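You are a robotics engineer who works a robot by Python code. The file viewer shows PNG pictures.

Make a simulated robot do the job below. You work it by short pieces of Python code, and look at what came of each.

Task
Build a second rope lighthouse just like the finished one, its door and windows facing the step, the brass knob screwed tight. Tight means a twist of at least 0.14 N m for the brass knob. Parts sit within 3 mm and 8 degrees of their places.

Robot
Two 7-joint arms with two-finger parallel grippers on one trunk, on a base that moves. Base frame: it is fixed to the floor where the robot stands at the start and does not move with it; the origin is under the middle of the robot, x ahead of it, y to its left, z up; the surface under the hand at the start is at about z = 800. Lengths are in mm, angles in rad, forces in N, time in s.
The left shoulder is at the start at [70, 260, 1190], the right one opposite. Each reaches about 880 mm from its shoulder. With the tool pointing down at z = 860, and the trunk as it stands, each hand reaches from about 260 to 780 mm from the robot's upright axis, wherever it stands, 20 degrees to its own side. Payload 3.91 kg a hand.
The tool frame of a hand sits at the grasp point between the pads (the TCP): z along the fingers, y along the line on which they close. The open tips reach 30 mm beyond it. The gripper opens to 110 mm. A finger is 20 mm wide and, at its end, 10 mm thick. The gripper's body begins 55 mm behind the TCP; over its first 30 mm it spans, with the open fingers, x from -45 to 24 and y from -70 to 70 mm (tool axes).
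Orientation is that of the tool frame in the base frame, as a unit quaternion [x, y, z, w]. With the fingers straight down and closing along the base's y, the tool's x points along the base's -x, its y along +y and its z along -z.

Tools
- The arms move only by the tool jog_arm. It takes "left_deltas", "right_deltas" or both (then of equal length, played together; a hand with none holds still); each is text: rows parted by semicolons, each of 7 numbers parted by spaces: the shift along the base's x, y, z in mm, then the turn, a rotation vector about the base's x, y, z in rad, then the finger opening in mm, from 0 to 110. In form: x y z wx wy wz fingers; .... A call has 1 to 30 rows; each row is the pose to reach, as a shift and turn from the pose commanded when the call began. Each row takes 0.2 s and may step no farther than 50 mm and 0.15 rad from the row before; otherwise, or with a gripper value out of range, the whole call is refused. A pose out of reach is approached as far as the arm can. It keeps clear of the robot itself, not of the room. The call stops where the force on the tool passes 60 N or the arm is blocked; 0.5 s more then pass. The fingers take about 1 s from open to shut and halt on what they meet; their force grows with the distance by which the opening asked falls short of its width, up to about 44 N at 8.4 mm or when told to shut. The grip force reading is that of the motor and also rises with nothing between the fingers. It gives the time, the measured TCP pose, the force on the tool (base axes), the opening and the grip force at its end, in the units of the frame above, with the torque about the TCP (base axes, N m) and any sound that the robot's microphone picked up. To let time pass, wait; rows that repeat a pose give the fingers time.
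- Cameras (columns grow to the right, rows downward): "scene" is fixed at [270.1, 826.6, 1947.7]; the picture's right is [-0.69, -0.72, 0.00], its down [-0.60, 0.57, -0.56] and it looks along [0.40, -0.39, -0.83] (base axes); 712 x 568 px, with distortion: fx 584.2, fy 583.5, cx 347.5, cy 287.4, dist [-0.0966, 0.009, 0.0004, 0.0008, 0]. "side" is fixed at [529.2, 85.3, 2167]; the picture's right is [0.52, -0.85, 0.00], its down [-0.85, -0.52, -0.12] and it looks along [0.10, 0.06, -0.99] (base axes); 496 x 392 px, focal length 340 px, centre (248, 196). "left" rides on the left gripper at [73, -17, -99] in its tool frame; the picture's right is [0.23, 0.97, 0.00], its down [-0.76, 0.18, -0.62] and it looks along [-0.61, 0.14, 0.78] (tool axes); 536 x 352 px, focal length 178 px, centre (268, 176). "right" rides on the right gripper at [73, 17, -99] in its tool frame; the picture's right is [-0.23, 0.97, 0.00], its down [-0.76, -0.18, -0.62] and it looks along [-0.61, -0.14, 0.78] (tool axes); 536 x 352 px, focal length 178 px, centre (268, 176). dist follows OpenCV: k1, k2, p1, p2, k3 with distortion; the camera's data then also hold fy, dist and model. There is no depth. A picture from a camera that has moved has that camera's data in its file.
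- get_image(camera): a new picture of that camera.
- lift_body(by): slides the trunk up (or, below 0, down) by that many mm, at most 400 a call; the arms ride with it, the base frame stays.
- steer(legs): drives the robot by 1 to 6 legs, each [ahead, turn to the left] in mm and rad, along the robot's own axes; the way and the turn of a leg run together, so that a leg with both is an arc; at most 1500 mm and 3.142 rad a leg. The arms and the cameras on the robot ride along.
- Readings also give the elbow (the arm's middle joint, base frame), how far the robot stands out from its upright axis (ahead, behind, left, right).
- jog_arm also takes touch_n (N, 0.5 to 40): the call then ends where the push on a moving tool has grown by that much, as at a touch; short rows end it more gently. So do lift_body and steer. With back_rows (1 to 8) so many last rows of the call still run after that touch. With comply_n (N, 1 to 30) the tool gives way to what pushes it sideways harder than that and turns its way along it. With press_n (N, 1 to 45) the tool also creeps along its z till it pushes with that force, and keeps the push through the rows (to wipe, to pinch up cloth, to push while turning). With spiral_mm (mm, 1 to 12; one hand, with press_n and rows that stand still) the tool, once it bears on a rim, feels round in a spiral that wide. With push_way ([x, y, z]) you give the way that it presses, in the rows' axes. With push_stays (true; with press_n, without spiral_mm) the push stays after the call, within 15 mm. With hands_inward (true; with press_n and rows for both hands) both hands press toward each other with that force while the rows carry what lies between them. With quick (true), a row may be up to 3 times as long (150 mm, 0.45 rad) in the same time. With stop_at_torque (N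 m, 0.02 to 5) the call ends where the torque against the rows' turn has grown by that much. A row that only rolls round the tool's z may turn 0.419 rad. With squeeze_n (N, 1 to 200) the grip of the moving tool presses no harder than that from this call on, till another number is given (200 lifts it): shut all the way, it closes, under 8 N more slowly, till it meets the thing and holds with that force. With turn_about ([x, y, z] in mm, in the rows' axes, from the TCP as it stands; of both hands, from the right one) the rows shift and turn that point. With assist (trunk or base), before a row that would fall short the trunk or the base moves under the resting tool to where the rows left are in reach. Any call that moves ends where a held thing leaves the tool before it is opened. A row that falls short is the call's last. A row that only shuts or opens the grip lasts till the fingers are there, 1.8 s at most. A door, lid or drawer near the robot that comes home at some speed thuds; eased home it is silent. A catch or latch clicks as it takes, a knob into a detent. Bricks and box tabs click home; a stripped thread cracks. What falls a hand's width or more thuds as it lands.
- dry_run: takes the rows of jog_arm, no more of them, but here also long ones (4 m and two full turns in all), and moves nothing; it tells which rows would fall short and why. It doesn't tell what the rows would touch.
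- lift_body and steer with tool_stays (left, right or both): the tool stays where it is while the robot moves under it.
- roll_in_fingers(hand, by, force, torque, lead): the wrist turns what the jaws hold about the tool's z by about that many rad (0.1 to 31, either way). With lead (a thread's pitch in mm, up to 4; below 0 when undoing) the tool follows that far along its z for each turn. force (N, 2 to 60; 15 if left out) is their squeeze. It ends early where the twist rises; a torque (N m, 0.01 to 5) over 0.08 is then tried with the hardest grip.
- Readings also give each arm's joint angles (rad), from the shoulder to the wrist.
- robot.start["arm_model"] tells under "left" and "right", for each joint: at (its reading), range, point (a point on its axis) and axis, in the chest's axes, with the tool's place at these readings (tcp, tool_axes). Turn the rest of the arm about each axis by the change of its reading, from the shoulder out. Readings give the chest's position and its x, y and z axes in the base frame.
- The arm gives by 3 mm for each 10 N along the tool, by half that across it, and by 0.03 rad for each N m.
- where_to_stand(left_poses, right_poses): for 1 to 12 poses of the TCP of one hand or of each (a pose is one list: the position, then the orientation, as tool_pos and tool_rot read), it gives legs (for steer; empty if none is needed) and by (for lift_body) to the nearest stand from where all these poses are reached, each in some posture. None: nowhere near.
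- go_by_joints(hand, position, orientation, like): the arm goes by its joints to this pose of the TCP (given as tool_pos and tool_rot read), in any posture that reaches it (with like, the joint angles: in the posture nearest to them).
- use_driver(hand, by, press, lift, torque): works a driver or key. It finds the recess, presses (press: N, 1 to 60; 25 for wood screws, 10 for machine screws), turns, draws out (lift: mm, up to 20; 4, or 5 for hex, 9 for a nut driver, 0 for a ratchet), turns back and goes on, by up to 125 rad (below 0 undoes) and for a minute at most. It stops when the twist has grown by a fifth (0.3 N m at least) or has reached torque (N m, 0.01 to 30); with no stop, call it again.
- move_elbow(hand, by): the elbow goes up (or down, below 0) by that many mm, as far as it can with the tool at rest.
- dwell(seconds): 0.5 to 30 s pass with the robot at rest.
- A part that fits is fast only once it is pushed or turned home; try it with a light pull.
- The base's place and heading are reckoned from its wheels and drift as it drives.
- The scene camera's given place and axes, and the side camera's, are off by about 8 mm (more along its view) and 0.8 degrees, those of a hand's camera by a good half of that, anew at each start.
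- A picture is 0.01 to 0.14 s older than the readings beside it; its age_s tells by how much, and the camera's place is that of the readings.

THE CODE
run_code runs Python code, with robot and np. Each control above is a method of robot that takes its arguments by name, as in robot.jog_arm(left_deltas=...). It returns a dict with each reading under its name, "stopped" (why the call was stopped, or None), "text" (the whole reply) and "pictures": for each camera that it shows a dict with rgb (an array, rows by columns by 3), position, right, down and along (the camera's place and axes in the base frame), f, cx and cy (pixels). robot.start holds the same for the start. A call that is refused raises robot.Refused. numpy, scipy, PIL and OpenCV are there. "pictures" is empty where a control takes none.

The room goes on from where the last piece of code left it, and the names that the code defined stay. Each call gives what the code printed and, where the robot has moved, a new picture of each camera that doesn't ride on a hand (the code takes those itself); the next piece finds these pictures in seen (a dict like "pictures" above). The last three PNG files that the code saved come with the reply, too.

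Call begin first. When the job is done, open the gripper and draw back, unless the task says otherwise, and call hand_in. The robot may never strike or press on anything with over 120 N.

Request:
begin()

```text
The code runs in /workdir/runs/start0.
time: 0.0
left_tool_pos: [403.4, 517.2, 1140.8]
left_tool_rot: [0.0, 1.0, 0.0, 0.0]
left_force: [-0.2, 0.0, 0.9]
left_wrist_torque: [0.01, 0.0, 0.0]
left_width: 110.0
left_grasp_force: 0.0
left_joint angles: [-0.208, 2.327, 0.159, 1.88, -1.196, 0.658, 2.154]
left_elbow: [153.7, 530.6, 1440.7]
right_tool_pos: [456.7, -28.6, 1128.3]
right_tool_rot: [0.0, 1.0, 0.0, 0.001]
right_force: [-0.1, 0.2, 0.3]
right_wrist_torque: [0.0, -0.02, 0.0]
right_width: 110.2
right_grasp_force: 0.1
right_joint angles: [2.262, 0.082, -1.838, 1.765, -1.223, 0.635, -3.011]
right_elbow: [370.4, -260.7, 1424.5]
trunk travel left (down, up): [-700.0, 240.0]
robot x, y, heading: [2.0, 4.2, 0.0]
stands out: [503.0, 284.0, 613.0, 329.0]
chest position: [-0.3, 0.6, 1190.2]
chest axes: [[1.0, 0.0, -0.0001], [0.0, 1.0, -0.0002], [0.0001, 0.0002, 1.0]]
at 0 s; pictures: scene, side
```

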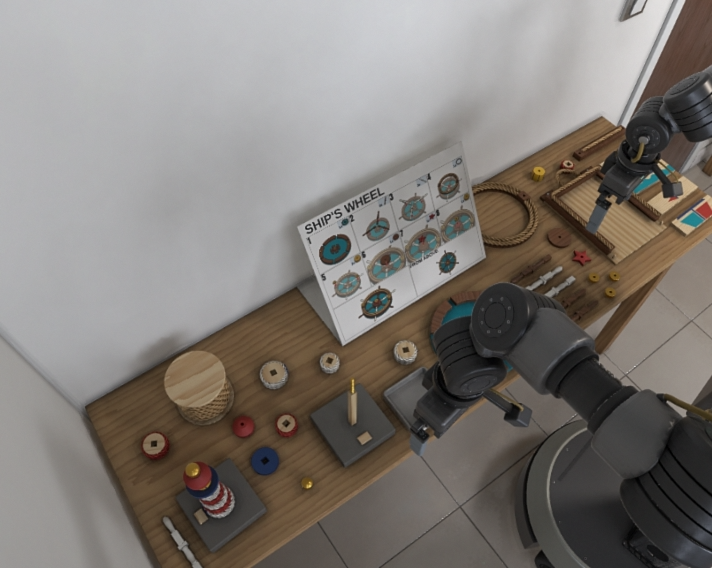

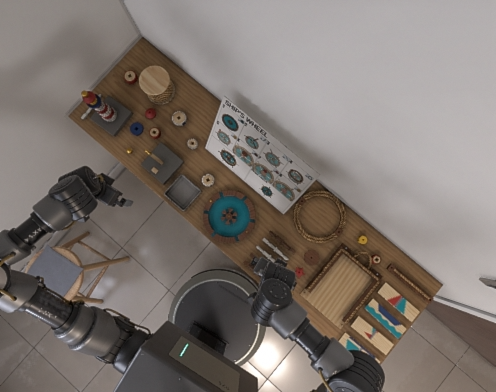

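```python
from PIL import Image
import cv2, json
print(robot.start.keys())
print({k:v for k,v in robot.start.items() if k not in('pictures','text')})
P=robot.start['pictures']
for k,v in P.items(): print(k,{a:b for a,b in v.items() if a!='rgb'})
def save(rgb,name,box=None,s=1):
    im=Image.fromarray(np.asarray(rgb).astype('uint8'))
    if box: im=im.crop(box)
    if s!=1: im=im.resize((int(im.width*s),int(im.height*s)),Image.LANCZOS)
    im.save(name)
save(P['scene']['rgb'],'a.png',(100,320,460,568),4)
save(P['side']['rgb'],'b.png',(55,30,255,230),5)
r=robot.get_image(camera='left')
print(r.keys())
print({a:b for a,b in r['pictures']['left'].items() if a!='rgb'})
save(r['pictures']['left']['rgb'],'c.png',None,2)
```

```text
dict_keys(['stopped', 'text', 'time', 'left_tool_pos', 'left_tool_rot', 'left_force', 'left_wrist_torque', 'left_width', 'left_grasp_force', 'left_joint angles', 'left_elbow', 'right_tool_pos', 'right_tool_rot', 'right_force', 'right_wrist_torque', 'right_width', 'right_grasp_force', 'right_joint angles', 'right_elbow', 'trunk travel left (down, up)', 'robot x, y, heading', 'stands out', 'chest position', 'chest axes', 'pictures', 'arm_model'])
{'stopped': None, 'time': 0.0, 'left_tool_pos': [403.4, 517.2, 1140.8], 'left_tool_rot': [0.0, 1.0, 0.0, 0.0], 'left_force': [-0.2, 0.0, 0.9], 'left_wrist_torque': [0.01, 0.0, 0.0], 'left_width': 110.0, 'left_grasp_force': 0.0, 'left_joint angles': [-0.208, 2.327, 0.159, 1.88, -1.196, 0.658, 2.154], 'left_elbow': [153.7, 530.6, 1440.7], 'right_tool_pos': [456.7, -28.6, 1128.3], 'right_tool_rot': [0.0, 1.0, 0.0, 0.001], 'right_force': [-0.1, 0.2, 0.3], 'right_wrist_torque': [0.0, -0.02, 0.0], 'right_width': 110.2, 'right_grasp_force': 0.1, 'right_joint angles': [2.262, 0.082, -1.838, 1.765, -1.223, 0.635, -3.011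], 'right_elbow': [370.4, -260.7, 1424.5], 'trunk travel left (down, up)': [-700.0, 240.0], 'robot x, y, heading': [2.0, 4.2, 0.0], 'stands out': [503.0, 284.0, 613.0, 329.0], 'chest position': [-0.3, 0.6, 1190.2], 'chest axes': [[1.0, 0.0, -0.0001], [0.0, 1.0, -0.0002], [0.0001, 0.0002, 1.0]], 'arm_model': {'left': {'at': [-0.20839, 2.32583, 0.15935, 1.87902, -1.19503, 0.65747, 2.15339], 'range': [[-1.15192, 2.96706], [-0.40143, 2.56563], [-2.56563, 2.56563], [0.03491, 2.51327], [-1.46608, 1.46608], [-2.00713, 2.00713], [-3.00197, 3.00197]], 'point': [[69.8, 187.5, 0.1], [69.8, 259.9, 0.1], [85.9, 342.6, 76.3], [154.2, 532.0, 251.1], [376.6, 477.2, 202.7], [402.7, 516.8, 141.3], [402.7, 516.8, 86.3]], 'axis': [[0.0, -1.0, -0.0002], [0.9784, 0.0, -0.2068], [-0.1417, -0.7281, -0.6707], [0.0065, 0.6768, -0.7361], [-0.4354, -0.6608, -0.6114], [-0.835, 0.5502, 0.0], [-0.0002, -0.0003, 1.0]], 'slides': [False, False, False, False, False, False, False], 'tcp': [402.7, 516.9, -48.7], 'tool_axes': [[-1.0, 0.0, -0.0002], [0.0, 1.0, 0.0003], [0.0002, 0.0003, -1.0]]}, 'right': {'at': [2.26195, 0.08133, -1.83853, 1.76488, -1.22382, 0.63565, -3.00999], 'range': [[-1.15192, 2.96706], [-0.40143, 2.56563], [-2.56563, 2.56563], [0.03491, 2.51327], [-1.46608, 1.46608], [-2.00713, 2.00713], [-3.00197, 3.00197]], 'point': [[69.8, -188.0, 0.0], [69.8, -260.4, 0.0], [157.0, -269.6, 72.2], [367.5, -261.4, 235.7], [410.0, -35.6, 190.7], [455.6, -29.5, 128.3], [455.7, -29.5, 73.3]], 'axis': [[0.0, -1.0, -0.0002], [0.6376, 0.0002, -0.7704], [0.7678, -0.0814, 0.6355], [-0.5983, 0.2635, 0.7567], [0.7976, 0.1055, 0.5939], [-0.1313, 0.9913, 0.0002], [0.0002, 0.0003, -1.0]], 'slides': [False, False, False, False, False, False, False], 'tcp': [455.7, -29.5, -61.7], 'tool_axes': [[-1.0, 0.0, -0.0002], [0.0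, 1.0, 0.0003], [0.0002, 0.0003, -1.0]]}}}
scene {'position': array([ 270.1,  826.6, 1947.7]), 'right': array([-0.6939, -0.7201,  0.    ]), 'down': array([-0.5966,  0.5749, -0.56  ]), 'along': array([ 0.4032, -0.3886, -0.8285]), 'f': 584.2, 'cx': 347.5, 'cy': 287.4, 'fy': 583.5, 'dist': array([-0.0966,  0.009 ,  0.0004,  0.0008,  0.    ]), 'model': 'radial', 'age_s': 0.072}
right {'position': array([ 382.6,  -13. , 1228.3]), 'right': array([ 2.268e-01,  9.740e-01, -2.000e-04]), 'down': array([ 0.7625, -0.1775,  0.6222]), 'along': array([ 0.606 , -0.1412, -0.7829]), 'f': 177.6, 'cx': 268.0, 'cy': 176.0, 'age_s': 0.029}
left {'position': array([ 329. ,  500. , 1238.8]), 'right': array([-2.275e-01,  9.738e-01, -3.000e-04]), 'down': array([0.7622, 0.1783, 0.6224]), 'along': array([ 0.6061,  0.1414, -0.7827]), 'f': 177.6, 'cx': 268.0, 'cy': 176.0, 'age_s': 0.025}
side {'position': array([ 529.2,   85.3, 2167. ]), 'right': array([ 0.5187, -0.855 ,  0.    ]), 'down': array([-0.8489, -0.515 , -0.1187]), 'along': array([ 0.1015,  0.0616, -0.9929]), 'f': 339.9, 'cx': 248.0, 'cy': 196.0, 'age_s': 0.087}
dict_keys(['stopped', 'text', 'taken', 'pictures'])
{'position': array([ 329. ,  500. , 1238.8]), 'right': array([-2.275e-01,  9.738e-01, -3.000e-04]), 'down': array([0.7622, 0.1783, 0.6224]), 'along': array([ 0.6061,  0.1414, -0.7827]), 'f': 177.6, 'cx': 268.0, 'cy': 176.0, 'age_s': 0.025}
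at 0 s; pictures: a.png, b.png, c.png
```

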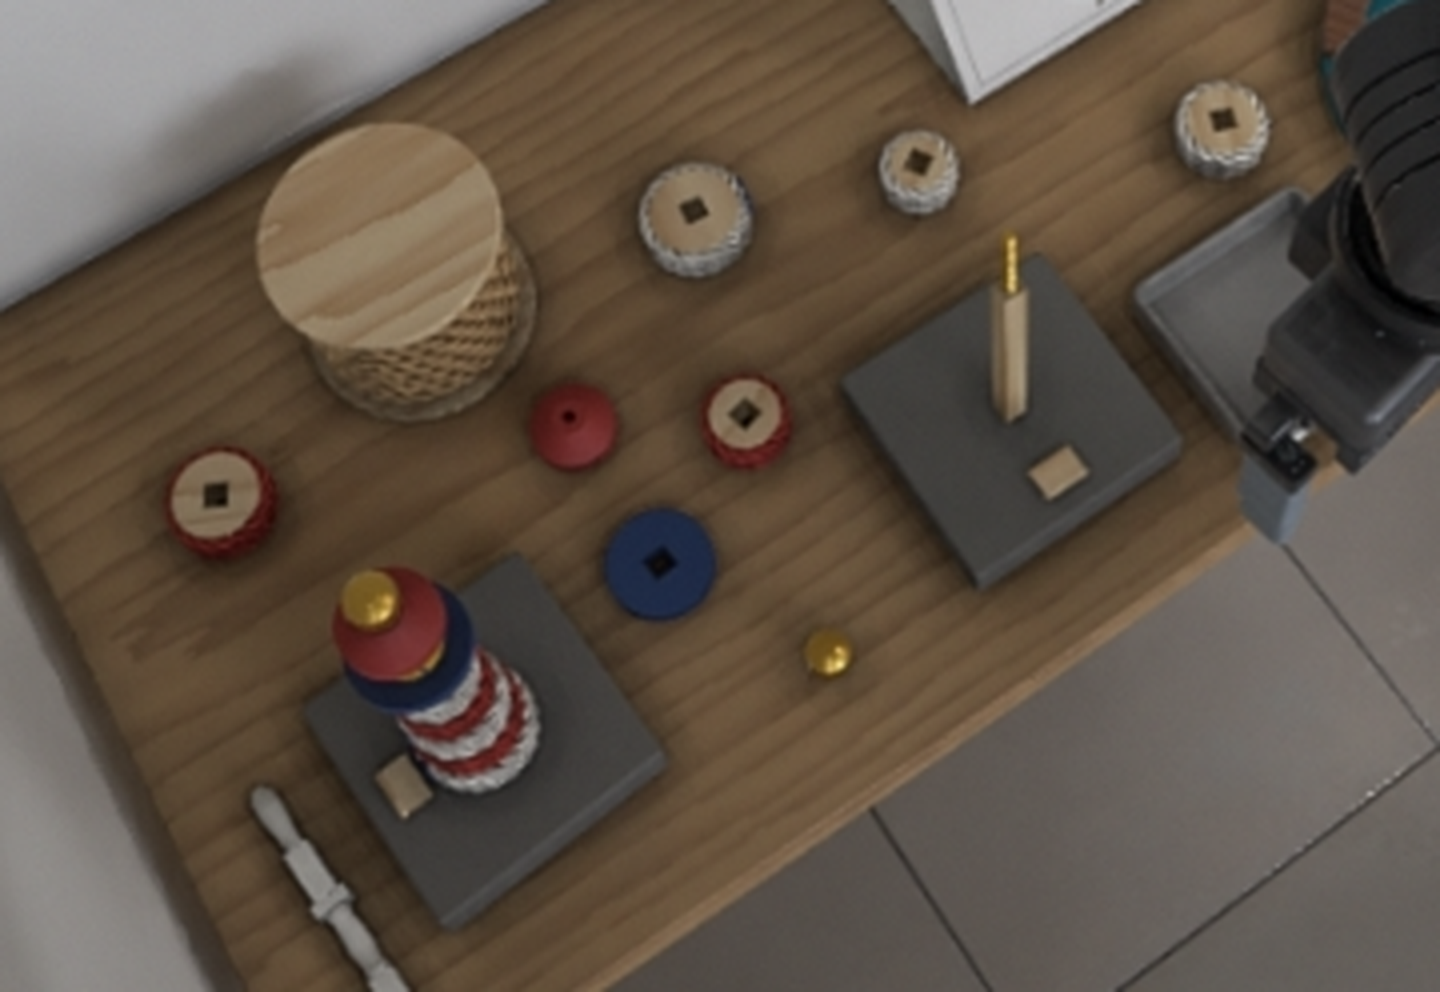

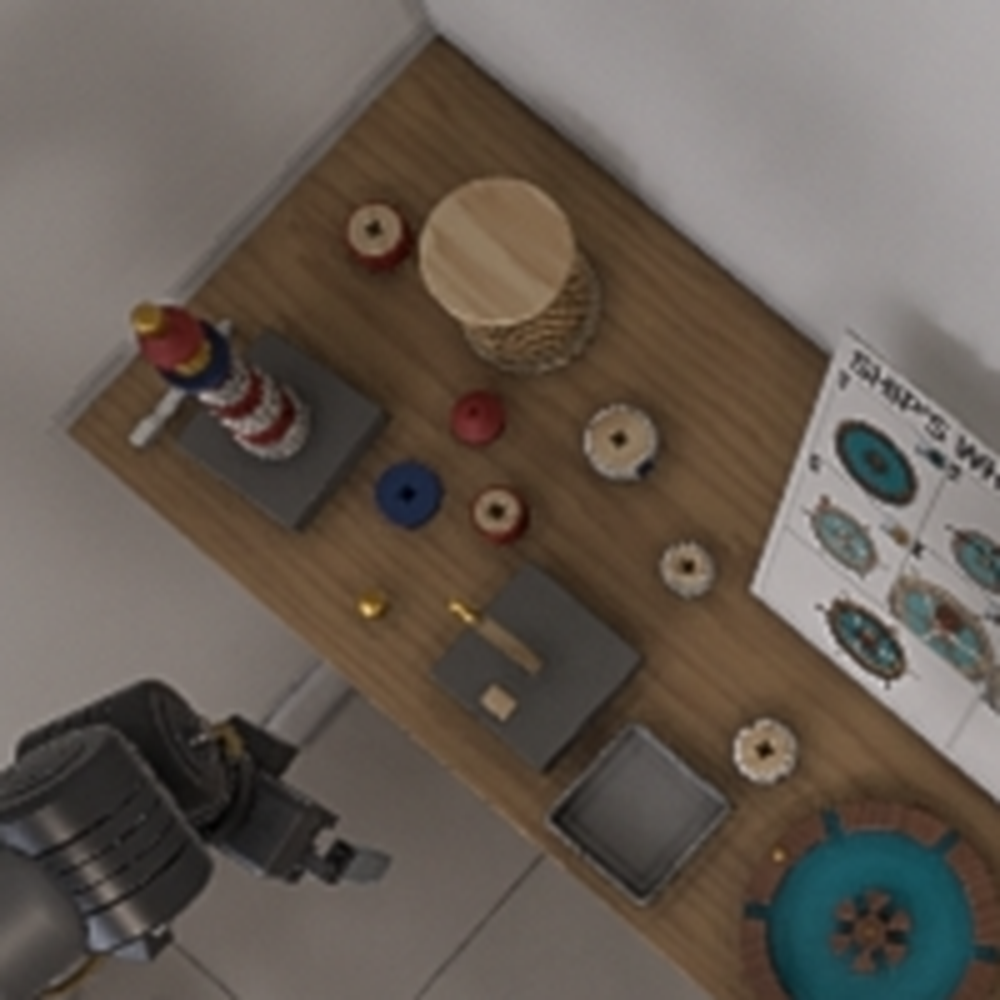

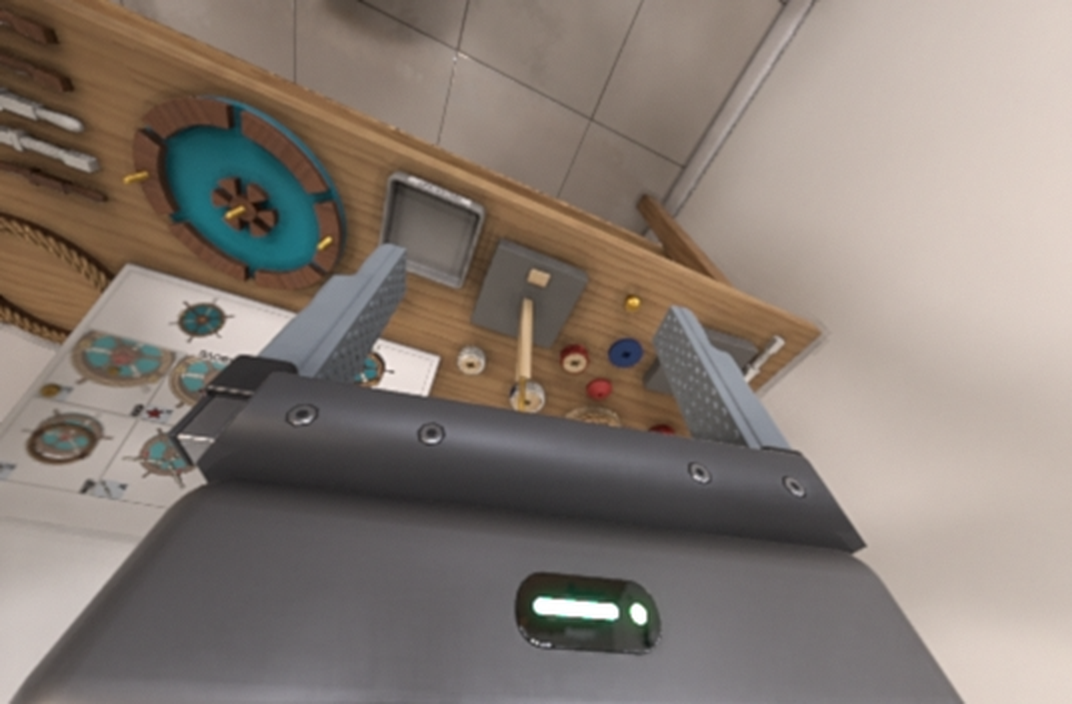

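```python
from scipy.spatial.transform import Rotation as Rot
np.set_printoptions(precision=2,suppress=True,linewidth=160)
def ray(c,u,v):
    fy=c.get('fy',c['f'])
    if 'dist' in c:
        K=np.array([[c['f'],0,c['cx']],[0,fy,c['cy']],[0,0,1]])
        x,y=cv2.undistortPoints(np.array([[[u,v]]],float),K,np.array(c['dist'],float))[0,0]
    else: x,y=(u-c['cx'])/c['f'],(v-c['cy'])/fy
    d=c['along']+x*c['right']+y*c['down']
    return np.array(c['position'],float),d/np.linalg.norm(d)
def atz(c,u,v,z):
    o,d=ray(c,u,v); return o+d*(z-o[2])/d[2]
def proj(c,p):
    p=np.atleast_2d(np.array(p,float))-c['position']
    X=np.stack([p@c['right'],p@c['down'],p@c['along']],1)
    x,y=X[:,0]/X[:,2],X[:,1]/X[:,2]
    if 'dist' in c:
        k1,k2,p1,p2,k3=c['dist']; r2=x*x+y*y; g=1+k1*r2+k2*r2*r2+k3*r2**3
        x,y=x*g+2*p1*x*y+p2*(r2+2*x*x),y*g+p1*(r2+2*y*y)+2*p2*x*y
    return np.stack([c['f']*x+c['cx'],c.get('fy',c['f'])*y+c['cy']],1).squeeze()
def tri(obs):
    A=np.zeros((3,3));b=np.zeros(3);R=[]
    for c,u,v in obs:
        o,d=ray(c,u,v);M=np.eye(3)-np.outer(d,d);A+=M;b+=M@o;R.append((M,o))
    p=np.linalg.solve(A,b)
    return p,np.array([np.linalg.norm(M@(p-o)) for M,o in R])
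S,D=P['scene'],P['side']
def sc(u,v): return (100+u/4-.5,320+v/4-.5)
def sd(u,v): return (55+u/5-.5,30+v/5-.5)
pts={'W1':((694,210),(619,439)),'W3':((918,161),(687,566)),'W2':((1223,120),(764,749)),'R1':((215,494),(374,230)),'R2':((744,413),(497,511)),'blue':((659,563),(408,493)),'roof':((569,416),(473,410)),'knob':((828,654),(371,605)),'posttip':((1011,237),(455,607)),'postbase':((1012,415),(536,665)),'step':((1058,472),(498,702)),'fin knob':((370,600),(148,320)),'spool':((380,235),(497,250)),'tablecorner':((-60,345),(438,35))}
for k,(a,b) in pts.items(): print(k,tri([(S,*sc(*a)),(D,*sd(*b))]))
print('yellow',tri([(S,538,171),(D,363,240)]))
print('red',tri([(S,567,163),(D,376,259)]))
for p in [(67,113),(141,37),(443,284),(380,364)]: print(p,atz(D,*p,800))
save(S['rgb'],'a.png',(450,100,712,330),5)
save(D['rgb'],'b.png',(240,170,460,380),5)
save(S['rgb'],'c.png',(160,440,280,560),9)
```

```text
W1 (array([780.49, 570.33, 834.04]), array([14.21, 14.21]))
W3 (array([719.01, 466.32, 836.63]), array([14.48, 14.48]))
W2 (array([623.16, 334.03, 840.85]), array([15.84, 15.84]))
R1 (array([830.03, 844.76, 822.64]), array([13.03, 13.03]))
R2 (array([678.85, 624.13, 829.29]), array([14.67, 14.67]))
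blue (array([655.68, 702.68, 809.99]), array([15.06, 15.06]))
roof (array([740.66, 688.82, 824.52]), array([14.75, 14.75]))
knob (array([561.38, 673.21, 819.49]), array([14.46, 14.46]))
posttip (array([ 584.2 ,  528.07, 1037.96]), array([12.56, 12.56]))
postbase (array([586.52, 528.03, 829.5 ]), array([16.57, 16.57]))
step (array([546.09, 534.8 , 839.26]), array([15.62, 15.62]))
fin knob (array([ 645.33,  820.83, 1037.49]), array([11.74, 11.74]))
spool (array([846.85, 708.07, 902.24]), array([13.71, 13.71]))
tablecorner (array([1011.85,  908.69,  798.93]), array([11.67, 11.67]))
yellow (array([ 732.25, -300.63,  859.32]), array([14.26, 14.26]))
red (array([ 693.31, -374.73,  867.48]), array([15.15, 15.15]))
(67, 113) [575.4  996.69 800.  ]
(141, 37) [1018.2   918.97  800.  ]
(443, 284) [ 768.64 -665.55  800.  ]
(380, 364) [ 377.57 -597.16  800.  ]
at 0 s; pictures: a.png, b.png, c.png
```

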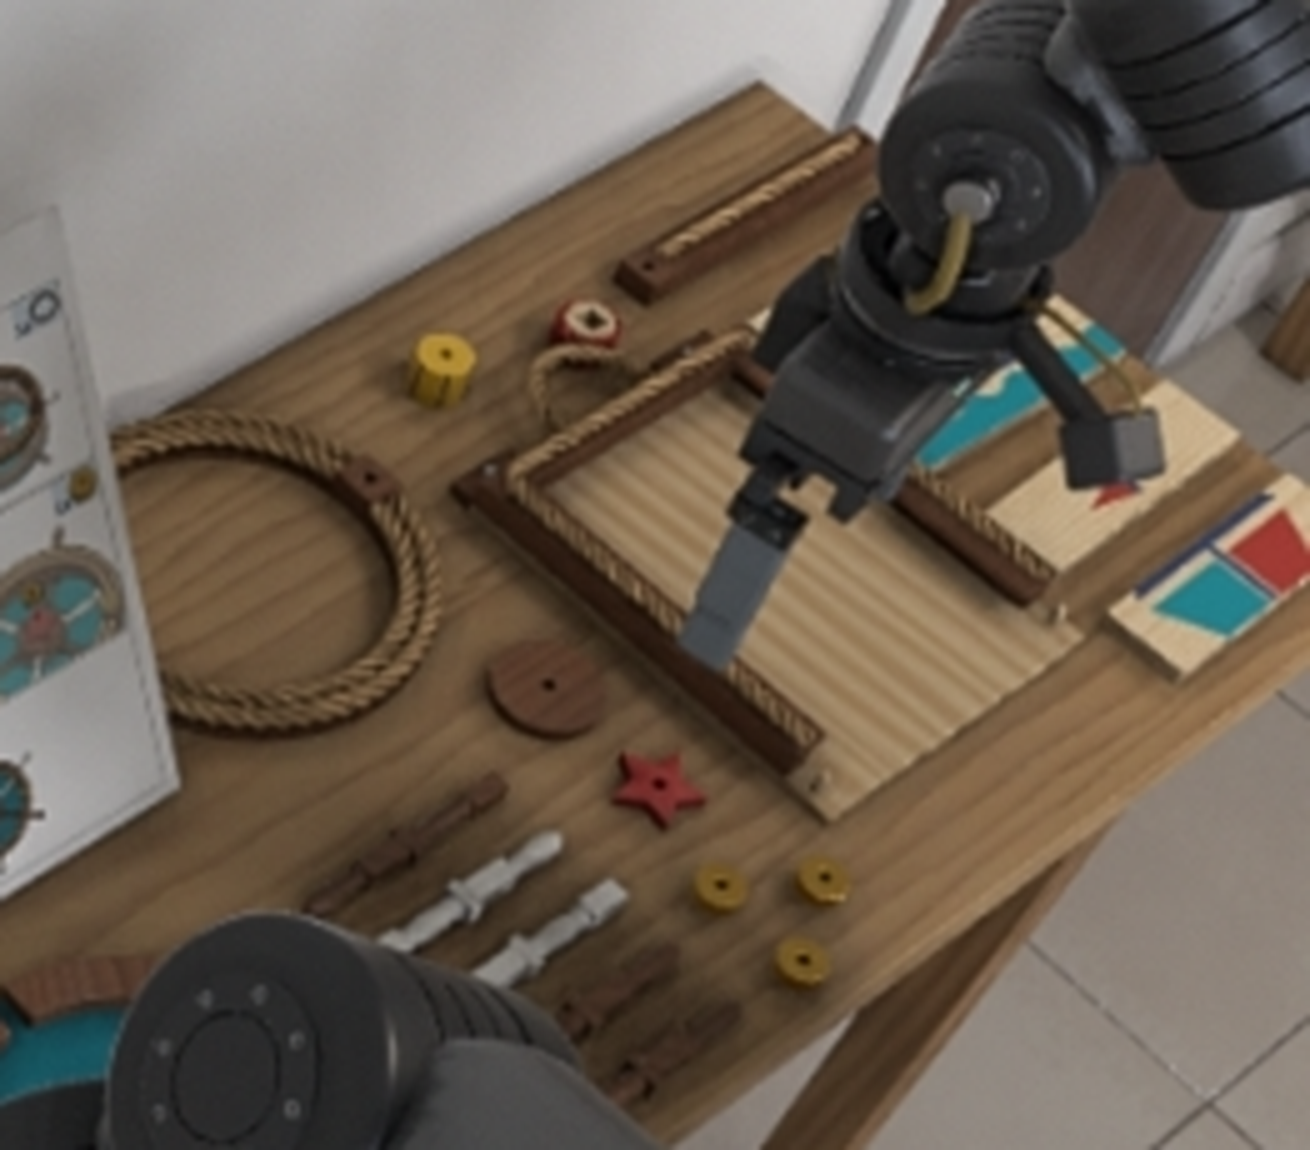

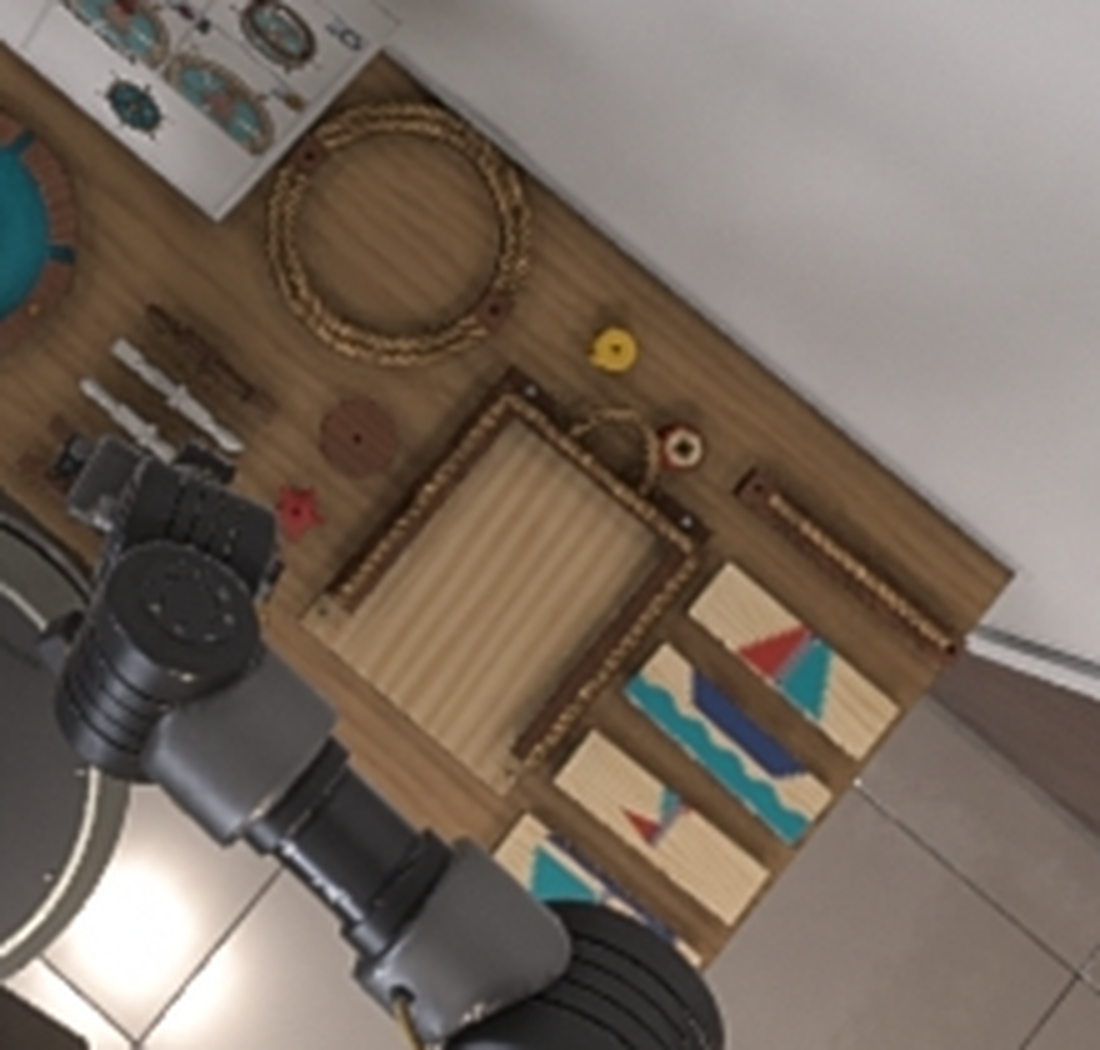

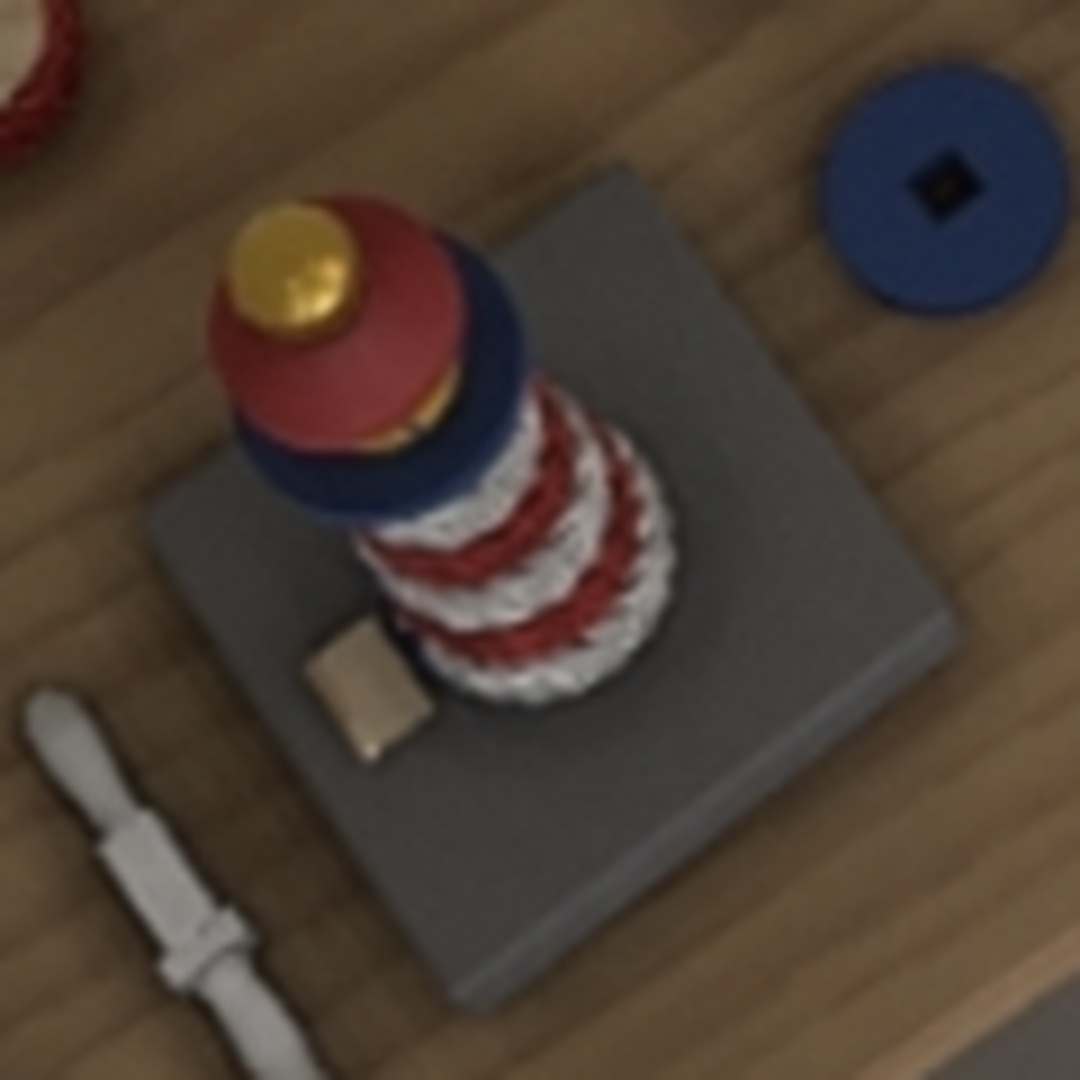

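```python
save(D['rgb'],'a.png',(0,100,300,392),4)
for n,p,z in [('chair seat',(55,270),450),('seat corner',(81,266),450),('leg',(130,258),0),('leg',(103,301),0),('leg',(88,232),0),('wall-floor',(113,170),0),('basecenter',(218,318),250),('baseedge',(168,318),250),('baseedge',(218,268),250)]:
    print(n,atz(D,*p,z))
dn=[0,1,0,0]
print(robot.where_to_stand(left_poses=[[830,845,830]+dn,[585,528,1120]+dn,[585,528,840]+dn,[780,570,830]+dn,[620,334,830]+dn,[645,820,1150]+dn],right_poses=[[732,-300,830]+dn,[693,-375,830]+dn])['text'])
```

```text
chair seat [-107.62  818.39  450.  ]
seat corner [-24.67 719.24 450.  ]
leg [ 30.64 650.21   0.  ]
leg [-274.85  647.8     0.  ]
leg [ 27.95 967.91   0.  ]
wall-floor [ 442.02 1055.74    0.  ]
basecenter [ 68.28  -3.16 250.  ]
baseedge [-72.98 229.68 250.  ]
baseedge [295.51 137.97 250.  ]
legs: None
by: None
at 0 s; pictures: scene, side, a.png
```

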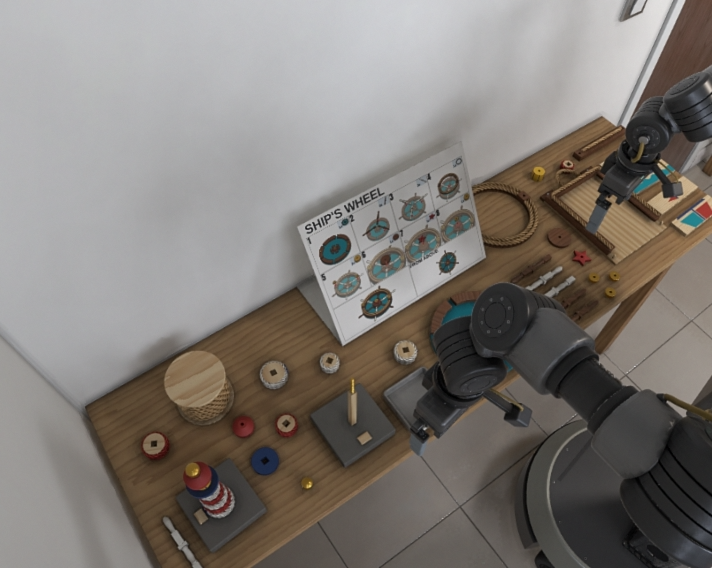

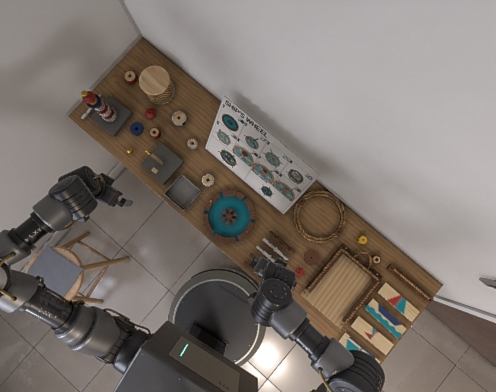

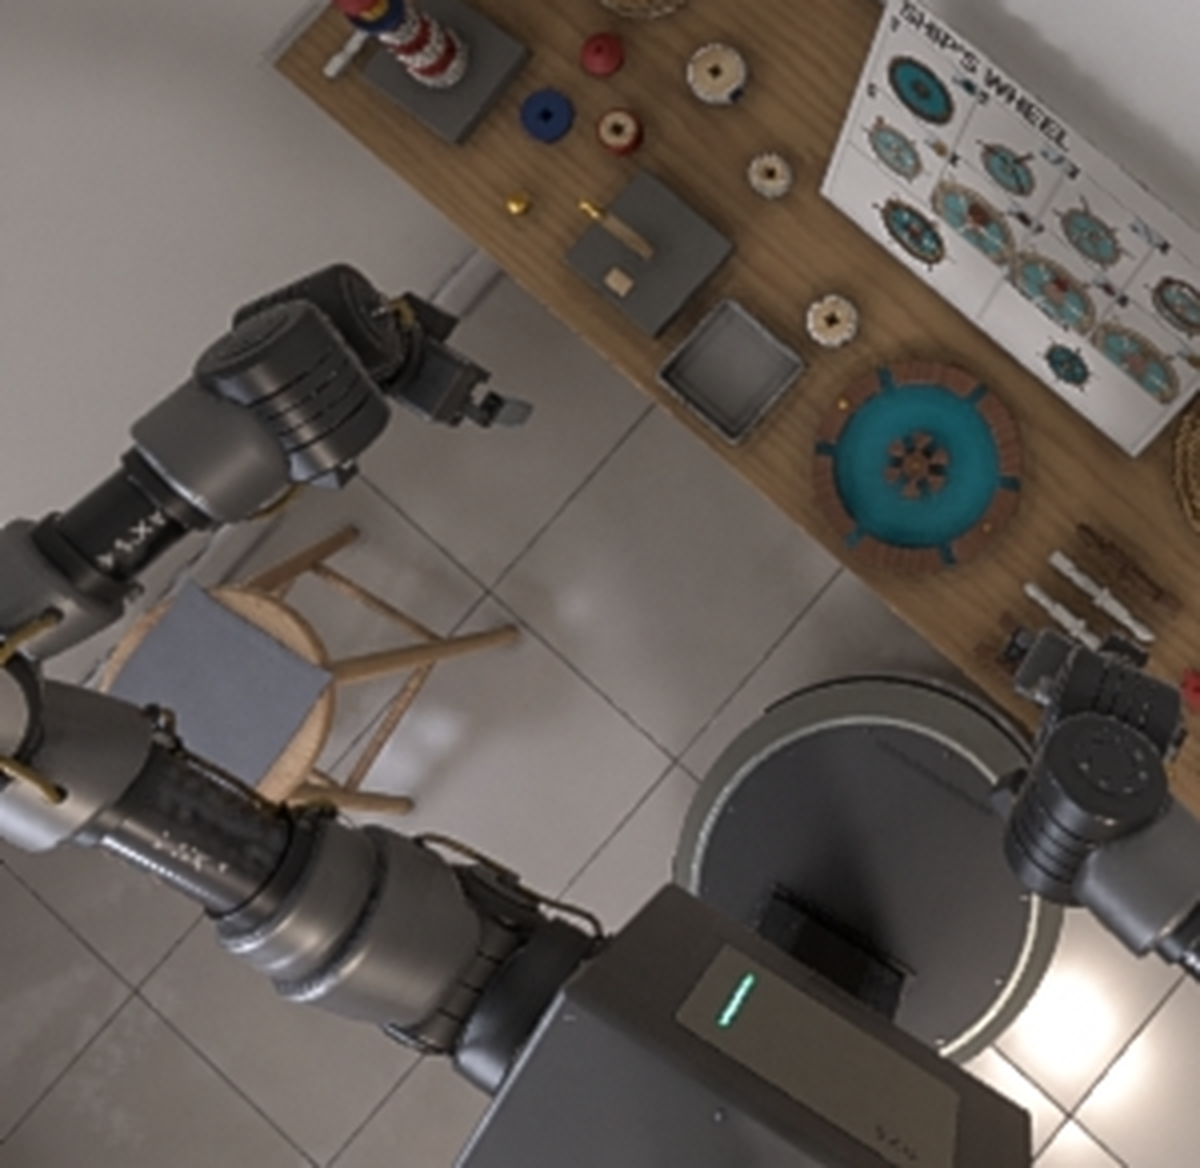

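```python
import pickle,time
st=dict(robot.start)
def upd(r):
    for k,v in r.items():
        if k not in('pictures',): st[k]=v
    return r
def pos(h): return np.array(st[h+'_tool_pos'],float)
def rot(h): return Rot.from_quat(st[h+'_tool_rot'])
R0=Rot.from_quat([0,1,0,0])
def down(yaw_deg=0,pitch=0,roll=0):
    # pitch>0: fingers swing toward the hand's 'forward' (away from the camera side)
    return Rot.from_euler('z',yaw_deg,degrees=True)*Rot.from_euler('y',-pitch,degrees=True)*Rot.from_euler('x',roll,degrees=True)*R0
W={'left':110,'right':110}
def fmt(rows): return '; '.join(' '.join('%.4f'%x for x in r) for r in rows)
def brief(h,r=None):
    R=rot(h); M=(R*R0.inv()).as_euler('ZYX',degrees=True)
    print(h,'t',st['time'],'pos',pos(h),'ypr',M,'F',st[h+'_force'],'T',st[h+'_wrist_torque'],'w',st[h+'_width'],'g',st[h+'_grasp_force'],'stop',st.get('stopped'),('SOUND '+str([ (k,v) for k,v in r.items() if 'sound' in k or 'hear' in k])) if r and any(('sound' in k or 'hear' in k) for k in r) else '')
def jog(h,rows,**kw):
    r=upd(robot.jog_arm(**{h+'_deltas':fmt(rows)},**kw)); W[h]=rows[-1][6]; return r
def mkrows(h,p=None,R=None,w=None,step=35,rstep=0.12,minrows=1):
    dp=np.zeros(3) if p is None else np.array(p,float)-pos(h)
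    dr=np.zeros(3) if R is None else (R*rot(h).inv()).as_rotvec()
    w=W[h] if w is None else w
    n=int(max(minrows,np.ceil(np.linalg.norm(dp)/step),np.ceil(np.linalg.norm(dr)/rstep)))
    return [list(dp*(i/n))+list(dr*(i/n))+[w] for i in range(1,n+1)]
def dry(h,p=None,R=None,w=None):
    rows=mkrows(h,p,R,w,step=50,rstep=.15)
    print(robot.dry_run(**{h+'_deltas':fmt(rows[:30])})['text'])
def mv(h,p=None,R=None,w=None,step=35,rstep=0.12,hold=1,q=False,**kw):
    for _ in range(6):
        rows=mkrows(h,p,R,w,step,rstep)
        last=len(rows)+hold<=30
        rows=rows+[rows[-1]]*hold if last else rows[:28]
        r=jog(h,rows,**kw)
        if last or r['stopped']: break
    if not q or r['stopped']: brief(h,r)
    if p is not None and np.linalg.norm(pos(h)-p)>4 and not r['stopped']: print('SHORT',r['text'][:600])
    return r
shots=[]
def shot(h,name=None,s=2,box=None):
    c=dict(robot.get_image(camera=h)['pictures'][h])
    if h in W: c['tp']=pos(h); c['tR']=rot(h); c['w']=st[h+'_width']
    c['h']=h; c['base']=st['robot x, y, heading']
    shots.append(c); c['id']=len(shots)-1
    if name: save(c['rgb'],name,box,s)
    print('shot',c['id'],h)
    return c
dry('right',[690,-330,1020],down(-10))
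```

```text
right hand would fall short: row 3, 4, 5, 6, 7, 8 (row 3: joint 3, 7 at its end (1 is at the shoulder); short by 19.0 mm and 0.0 rad; another posture of the arm reaches the last pose; with assist the robot looks for a place from which the rows are in reach)
at 0 s; pictures: scene, side
```

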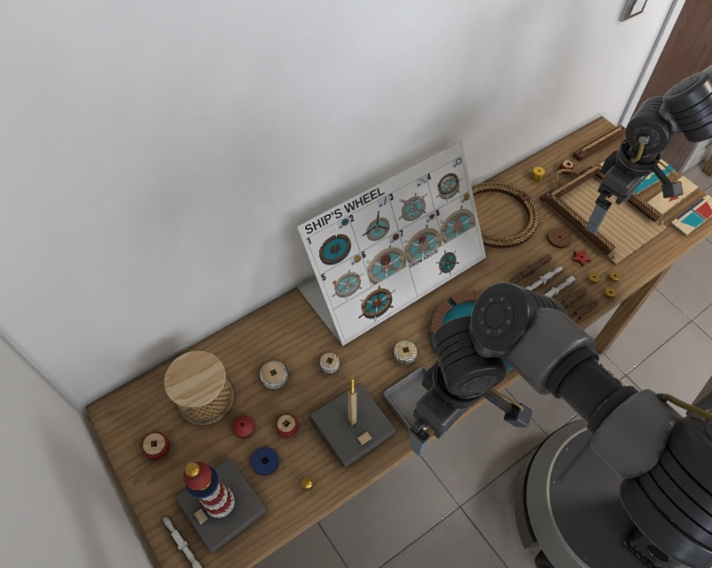

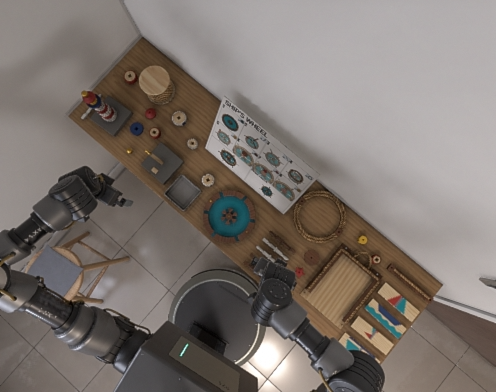

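```python
from scipy.optimize import least_squares
AM=robot.start['arm_model']
print(AM['left']['tool_axes'])
def rodr(a,t):
    K=np.array([[0,-a[2],a[1]],[a[2],0,-a[0]],[-a[1],a[0],0]]);return np.eye(3)+np.sin(t)*K+(1-np.cos(t))*K@K
def fk(h,q,full=False):
    m=AM[h];R=np.eye(3);t=np.zeros(3);pts=[]
    for i in range(7):
        a=np.array(m['axis'][i]);a=a/np.linalg.norm(a);p=np.array(m['point'][i])
        pts.append(R@p+t)
        Ri=rodr(a,q[i]-m['at'][i]); t=t+R@(p-Ri@p); R=R@Ri
    out=(R@np.array(m['tcp'])+t,R@np.array(m['tool_axes']).T)
    return out+(np.array(pts),) if full else out
def chest(): return np.array(st['chest position']),np.array(st['chest axes']).T
def mkchest(x,y,hd,z): return np.array([x,y,z]),Rot.from_euler('z',hd,degrees=True).as_matrix()
def ik(h,p,R,q0,ch=None,wm=0.02,wq=0.0):
    cp,cR=ch or chest(); pt=cR.T@(np.array(p)-cp); Rt=cR.T@R.as_matrix()
    rg=np.array(AM[h]['range']);mid=rg.mean(1);half=(rg[:,1]-rg[:,0])/2
    def f(q):
        a,B=fk(h,q); return np.r_[(a-pt)/100,Rot.from_matrix(B@Rt.T).as_rotvec()*2,wm*((q-mid)/half)**3,wq*(q-q0)]
    s=least_squares(f,np.clip(q0,rg[:,0]+1e-3,rg[:,1]-1e-3),bounds=(rg[:,0],rg[:,1]),max_nfev=60)
    e=np.linalg.norm(s.fun[:6])*100
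    return s.x,e,np.min(np.minimum(s.x-rg[:,0],rg[:,1]-s.x)),cR@fk(h,s.x,True)[2][3]+cp
def ikall(h,p,R,ch=None,n=14,seed=0):
    rg=np.array(AM[h]['range']);g=np.random.default_rng(seed);out=[]
    for i in range(n):
        q0=np.array(st[h+'_joint angles']) if i==0 else rg[:,0]+g.random(7)*(rg[:,1]-rg[:,0])
        q,e,m,el=ik(h,p,R,q0,ch)
        if e<1.5 and not any(np.abs(q-o[0]).max()<.3 for o in out): out.append((q,e,m,el))
    return sorted(out,key=lambda o:-o[2])
for h in W: print(fk(h,st[h+'_joint angles'])[0]+chest()[0],pos(h))
t0=time.time()
for o in ikall('right',[700,-330,900],down(-10)): print(o)
ch=mkchest(200,330,-8,1190)
for p in [[830,845,830],[585,528,1120],[585,528,840]]:
    print(p)
    for o in ikall('left',p,down(-8),ch): print(o)
print(time.time()-t0)
```

```text
[[-1.0, 0.0, -0.0002], [0.0, 1.0, 0.0003], [0.0002, 0.0003, -1.0]]
[ 401.96  517.42 1141.69] [ 403.4  517.2 1140.8]
[ 455.51  -28.73 1128.71] [ 456.7  -28.6 1128.3]
(array([ 1.23,  0.19,  0.22,  0.39, -1.21, -1.73,  1.13]), np.float64(0.06583525008736173), np.float64(0.25708620290421), array([ 429.11, -337.28, 1096.09]))
(array([ 1.21,  0.04, -0.2 ,  0.45,  1.17, -1.79, -0.96]), np.float64(0.0592426735578957), np.float64(0.21990124263301203), array([ 434.07, -267.83, 1084.35]))
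(array([ 1.65,  0.05,  2.43,  0.54,  1.12,  0.76, -2.13]), np.float64(0.07540714204159374), np.float64(0.13839098952145923), array([ 447.17, -298.27, 1198.58]))
(array([ 1.65,  0.17, -2.44,  0.54, -1.12,  0.76,  2.26]), np.float64(0.09837759412424307), np.float64(0.12327678209059467), array([ 446.45, -304.94, 1197.97]))
[830, 845, 830]
(array([ 1.54,  0.87, -2.02,  0.86, -1.19,  0.29,  1.62]), np.float64(0.01846103433065363), np.float64(0.2786165890737051), array([ 604.31,  810.7 , 1168.92]))
(array([ 1.5 ,  0.34,  1.93,  0.81,  1.28,  0.19, -2.75]), np.float64(0.02283292123969411), np.float64(0.1869229140753106), array([ 668.92,  681.54, 1156.09]))
(array([ 0.68,  0.42,  0.45,  1.15,  0.03, -1.92, -0.63]), np.float64(0.021657850709491833), np.float64(0.08376820349663094), array([561.31, 708.66, 942.19]))
[585, 528, 1120]
(array([ 2.48,  0.7 , -1.95,  2.44, -1.19,  0.61, -2.99]), np.float64(0.032024530946841774), np.float64(0.015312676359439337), array([ 533.54,  768.91, 1425.69]))
(array([-0.56,  2.49,  1.03,  2.43, -1.06,  0.6 , -3.  ]), np.float64(0.032134059607001414), np.float64(0.004497904382668949), array([ 513.85,  759.77, 1449.91]))
[585, 528, 840]
5.148958683013916
at 0 s; pictures: none, as the robot has not moved
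```

```python
r=upd(robot.steer(legs=[[100,0]])); print(r['text'])
for p,R in [([700,-335,1000],down(-10)),([732,-300,830],down(-10)),([700,-335,1000],down(-60)),([732,-300,830],down(-10,55))]:
    print(p)
    for o in ikall('right',p,R): print(o)
```

```text
time: 1.8
left_tool_pos: [499.6, 516.9, 1141.9]
left_tool_rot: [0.0, 1.0, 0.0, 0.001]
left_force: [0.1, -0.4, -0.1]
left_wrist_torque: [-0.03, -0.02, -0.03]
left_width: 110.0
left_grasp_force: 0.0
left_joint angles: [-0.208, 2.327, 0.159, 1.88, -1.196, 0.658, 2.154]
left_elbow: [252.7, 531.7, 1440.6]
right_tool_pos: [551.0, -29.6, 1129.0]
right_tool_rot: [0.0, 1.0, 0.0, 0.001]
right_force: [-0.1, -0.2, -1.0]
right_wrist_torque: [0.02, -0.02, 0.01]
right_width: 110.2
right_grasp_force: 0.0
right_joint angles: [2.262, 0.082, -1.838, 1.765, -1.223, 0.635, -3.011]
right_elbow: [466.4, -259.7, 1427.4]
trunk travel left (down, up): [-700.0, 240.0]
robot x, y, heading: [96.5, 2.2, -0.002]
stands out: [501.0, 284.0, 613.0, 329.0]
chest position: [95.3, 1.4, 1189.2]
chest axes: [[1.0, -0.0007, 0.0016], [0.0007, 1.0, 0.0], [-0.0016, 0.0, 1.0]]
[700, -335, 1000]
(array([ 2.  ,  0.53, -2.21,  1.38, -1.24,  0.44,  2.55]), np.float64(0.017768541636619346), np.float64(0.22635659832496846), array([ 480.61, -428.45, 1315.11]))
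(array([ 2.01, -0.24,  2.22,  1.41,  1.11,  0.51, -2.54]), np.float64(0.020852339726183392), np.float64(0.15951309879419026), array([ 509.99, -192.68, 1333.19]))
[732, -300, 830]
(array([ 1.56,  0.41, -1.98,  1.03, -1.2 ,  0.2 ,  2.41]), np.float64(0.01661566209084832), np.float64(0.26552068419073893), array([ 523.1 , -383.95, 1172.15]))
(array([ 1.6 , -0.25,  2.1 ,  1.07,  1.12,  0.27, -2.27]), np.float64(0.022079886428923674), np.float64(0.14833171962326513), array([ 538.36, -190.47, 1184.47]))
[700, -335, 1000]
(array([ 2.06,  0.49, -2.36,  1.41, -1.11,  0.51, -2.8 ]), np.float64(0.029692085148157528), np.float64(0.20441309567979404), array([ 477.82, -418.72, 1333.45]))
(array([ 2.04, -0.23,  2.28,  1.43,  1.04,  0.53, -1.7 ]), np.float64(0.014054964642526825), np.float64(0.17521120332672294), array([ 507.41, -197.42, 1341.23]))
[732, -300, 830]
(array([ 0.36,  0.47, -0.52,  1.78,  0.15, -1.13,  0.65]), np.float64(0.011287260804267252), np.float64(0.7333190565340018), array([ 310.54, -415.68,  875.53]))
(array([ 0.78,  0.78, -1.19,  1.78, -0.15, -1.13,  1.52]), np.float64(0.03819764330475565), np.float64(0.7331737484289869), array([ 377.69, -503.58,  991.52]))
(array([ 0.51,  0.65, -0.8 ,  1.78,  0.01, -1.14,  1.06]), np.float64(0.004145285798644604), np.float64(0.731865830082056), array([ 338.  , -469.4 ,  924.76]))
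at 2 s; pictures: scene, side
```

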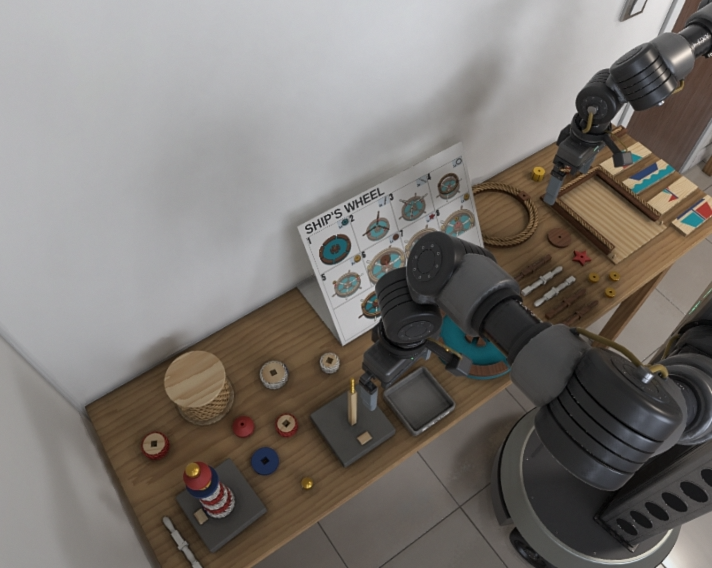

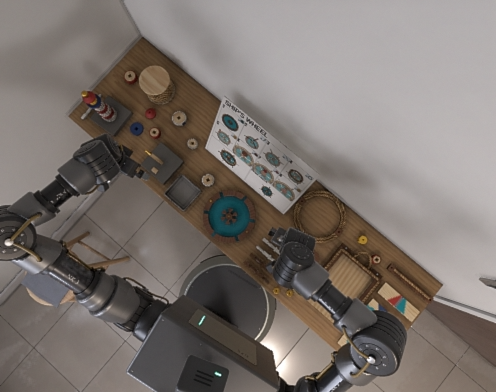

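```python
def gj(h,p,R,like):
    r=upd(robot.go_by_joints(hand=h,position=list(map(float,p)),orientation=list(map(float,R.as_quat())),like=list(map(float,like))));brief(h,r);print(st[h+'_joint angles']);return r
q,e,m,el=ik('right',[620,-300,1100],down(-10),np.array([2.,0.53,-2.21,1.38,-1.24,0.44,2.55]));print(q,e,m)
gj('right',[620,-300,1100],down(-10),q)
mv('right',[680,-335,980],down(-10))
c=shot('right','a.png')
c=shot('left','b.png')
```

```text
[ 2.32  0.57 -2.23  1.76 -1.25  0.56  2.82] 0.021126021991658916 0.18545613302209008
right t 8.3 pos [ 618.9 -299.5 1100.7] ypr [-9.87  0.    0.  ] F [-0.2, 0.0, -0.3] T [-0.03, 0.03, -0.01] w 110.2 g 0.0 stop None 
[2.316, 0.578, -2.217, 1.775, -1.262, 0.553, 2.826]
right t 9.8 pos [ 679.6 -333.8  979.1] ypr [-9.98 -0.12 -0.1 ] F [-0.1, -0.8, 0.1] T [0.0, -0.02, -0.03] w 110.2 g 0.1 stop None 
shot 0 right
shot 1 left
at 10 s; pictures: scene, side, a.png, b.png
```

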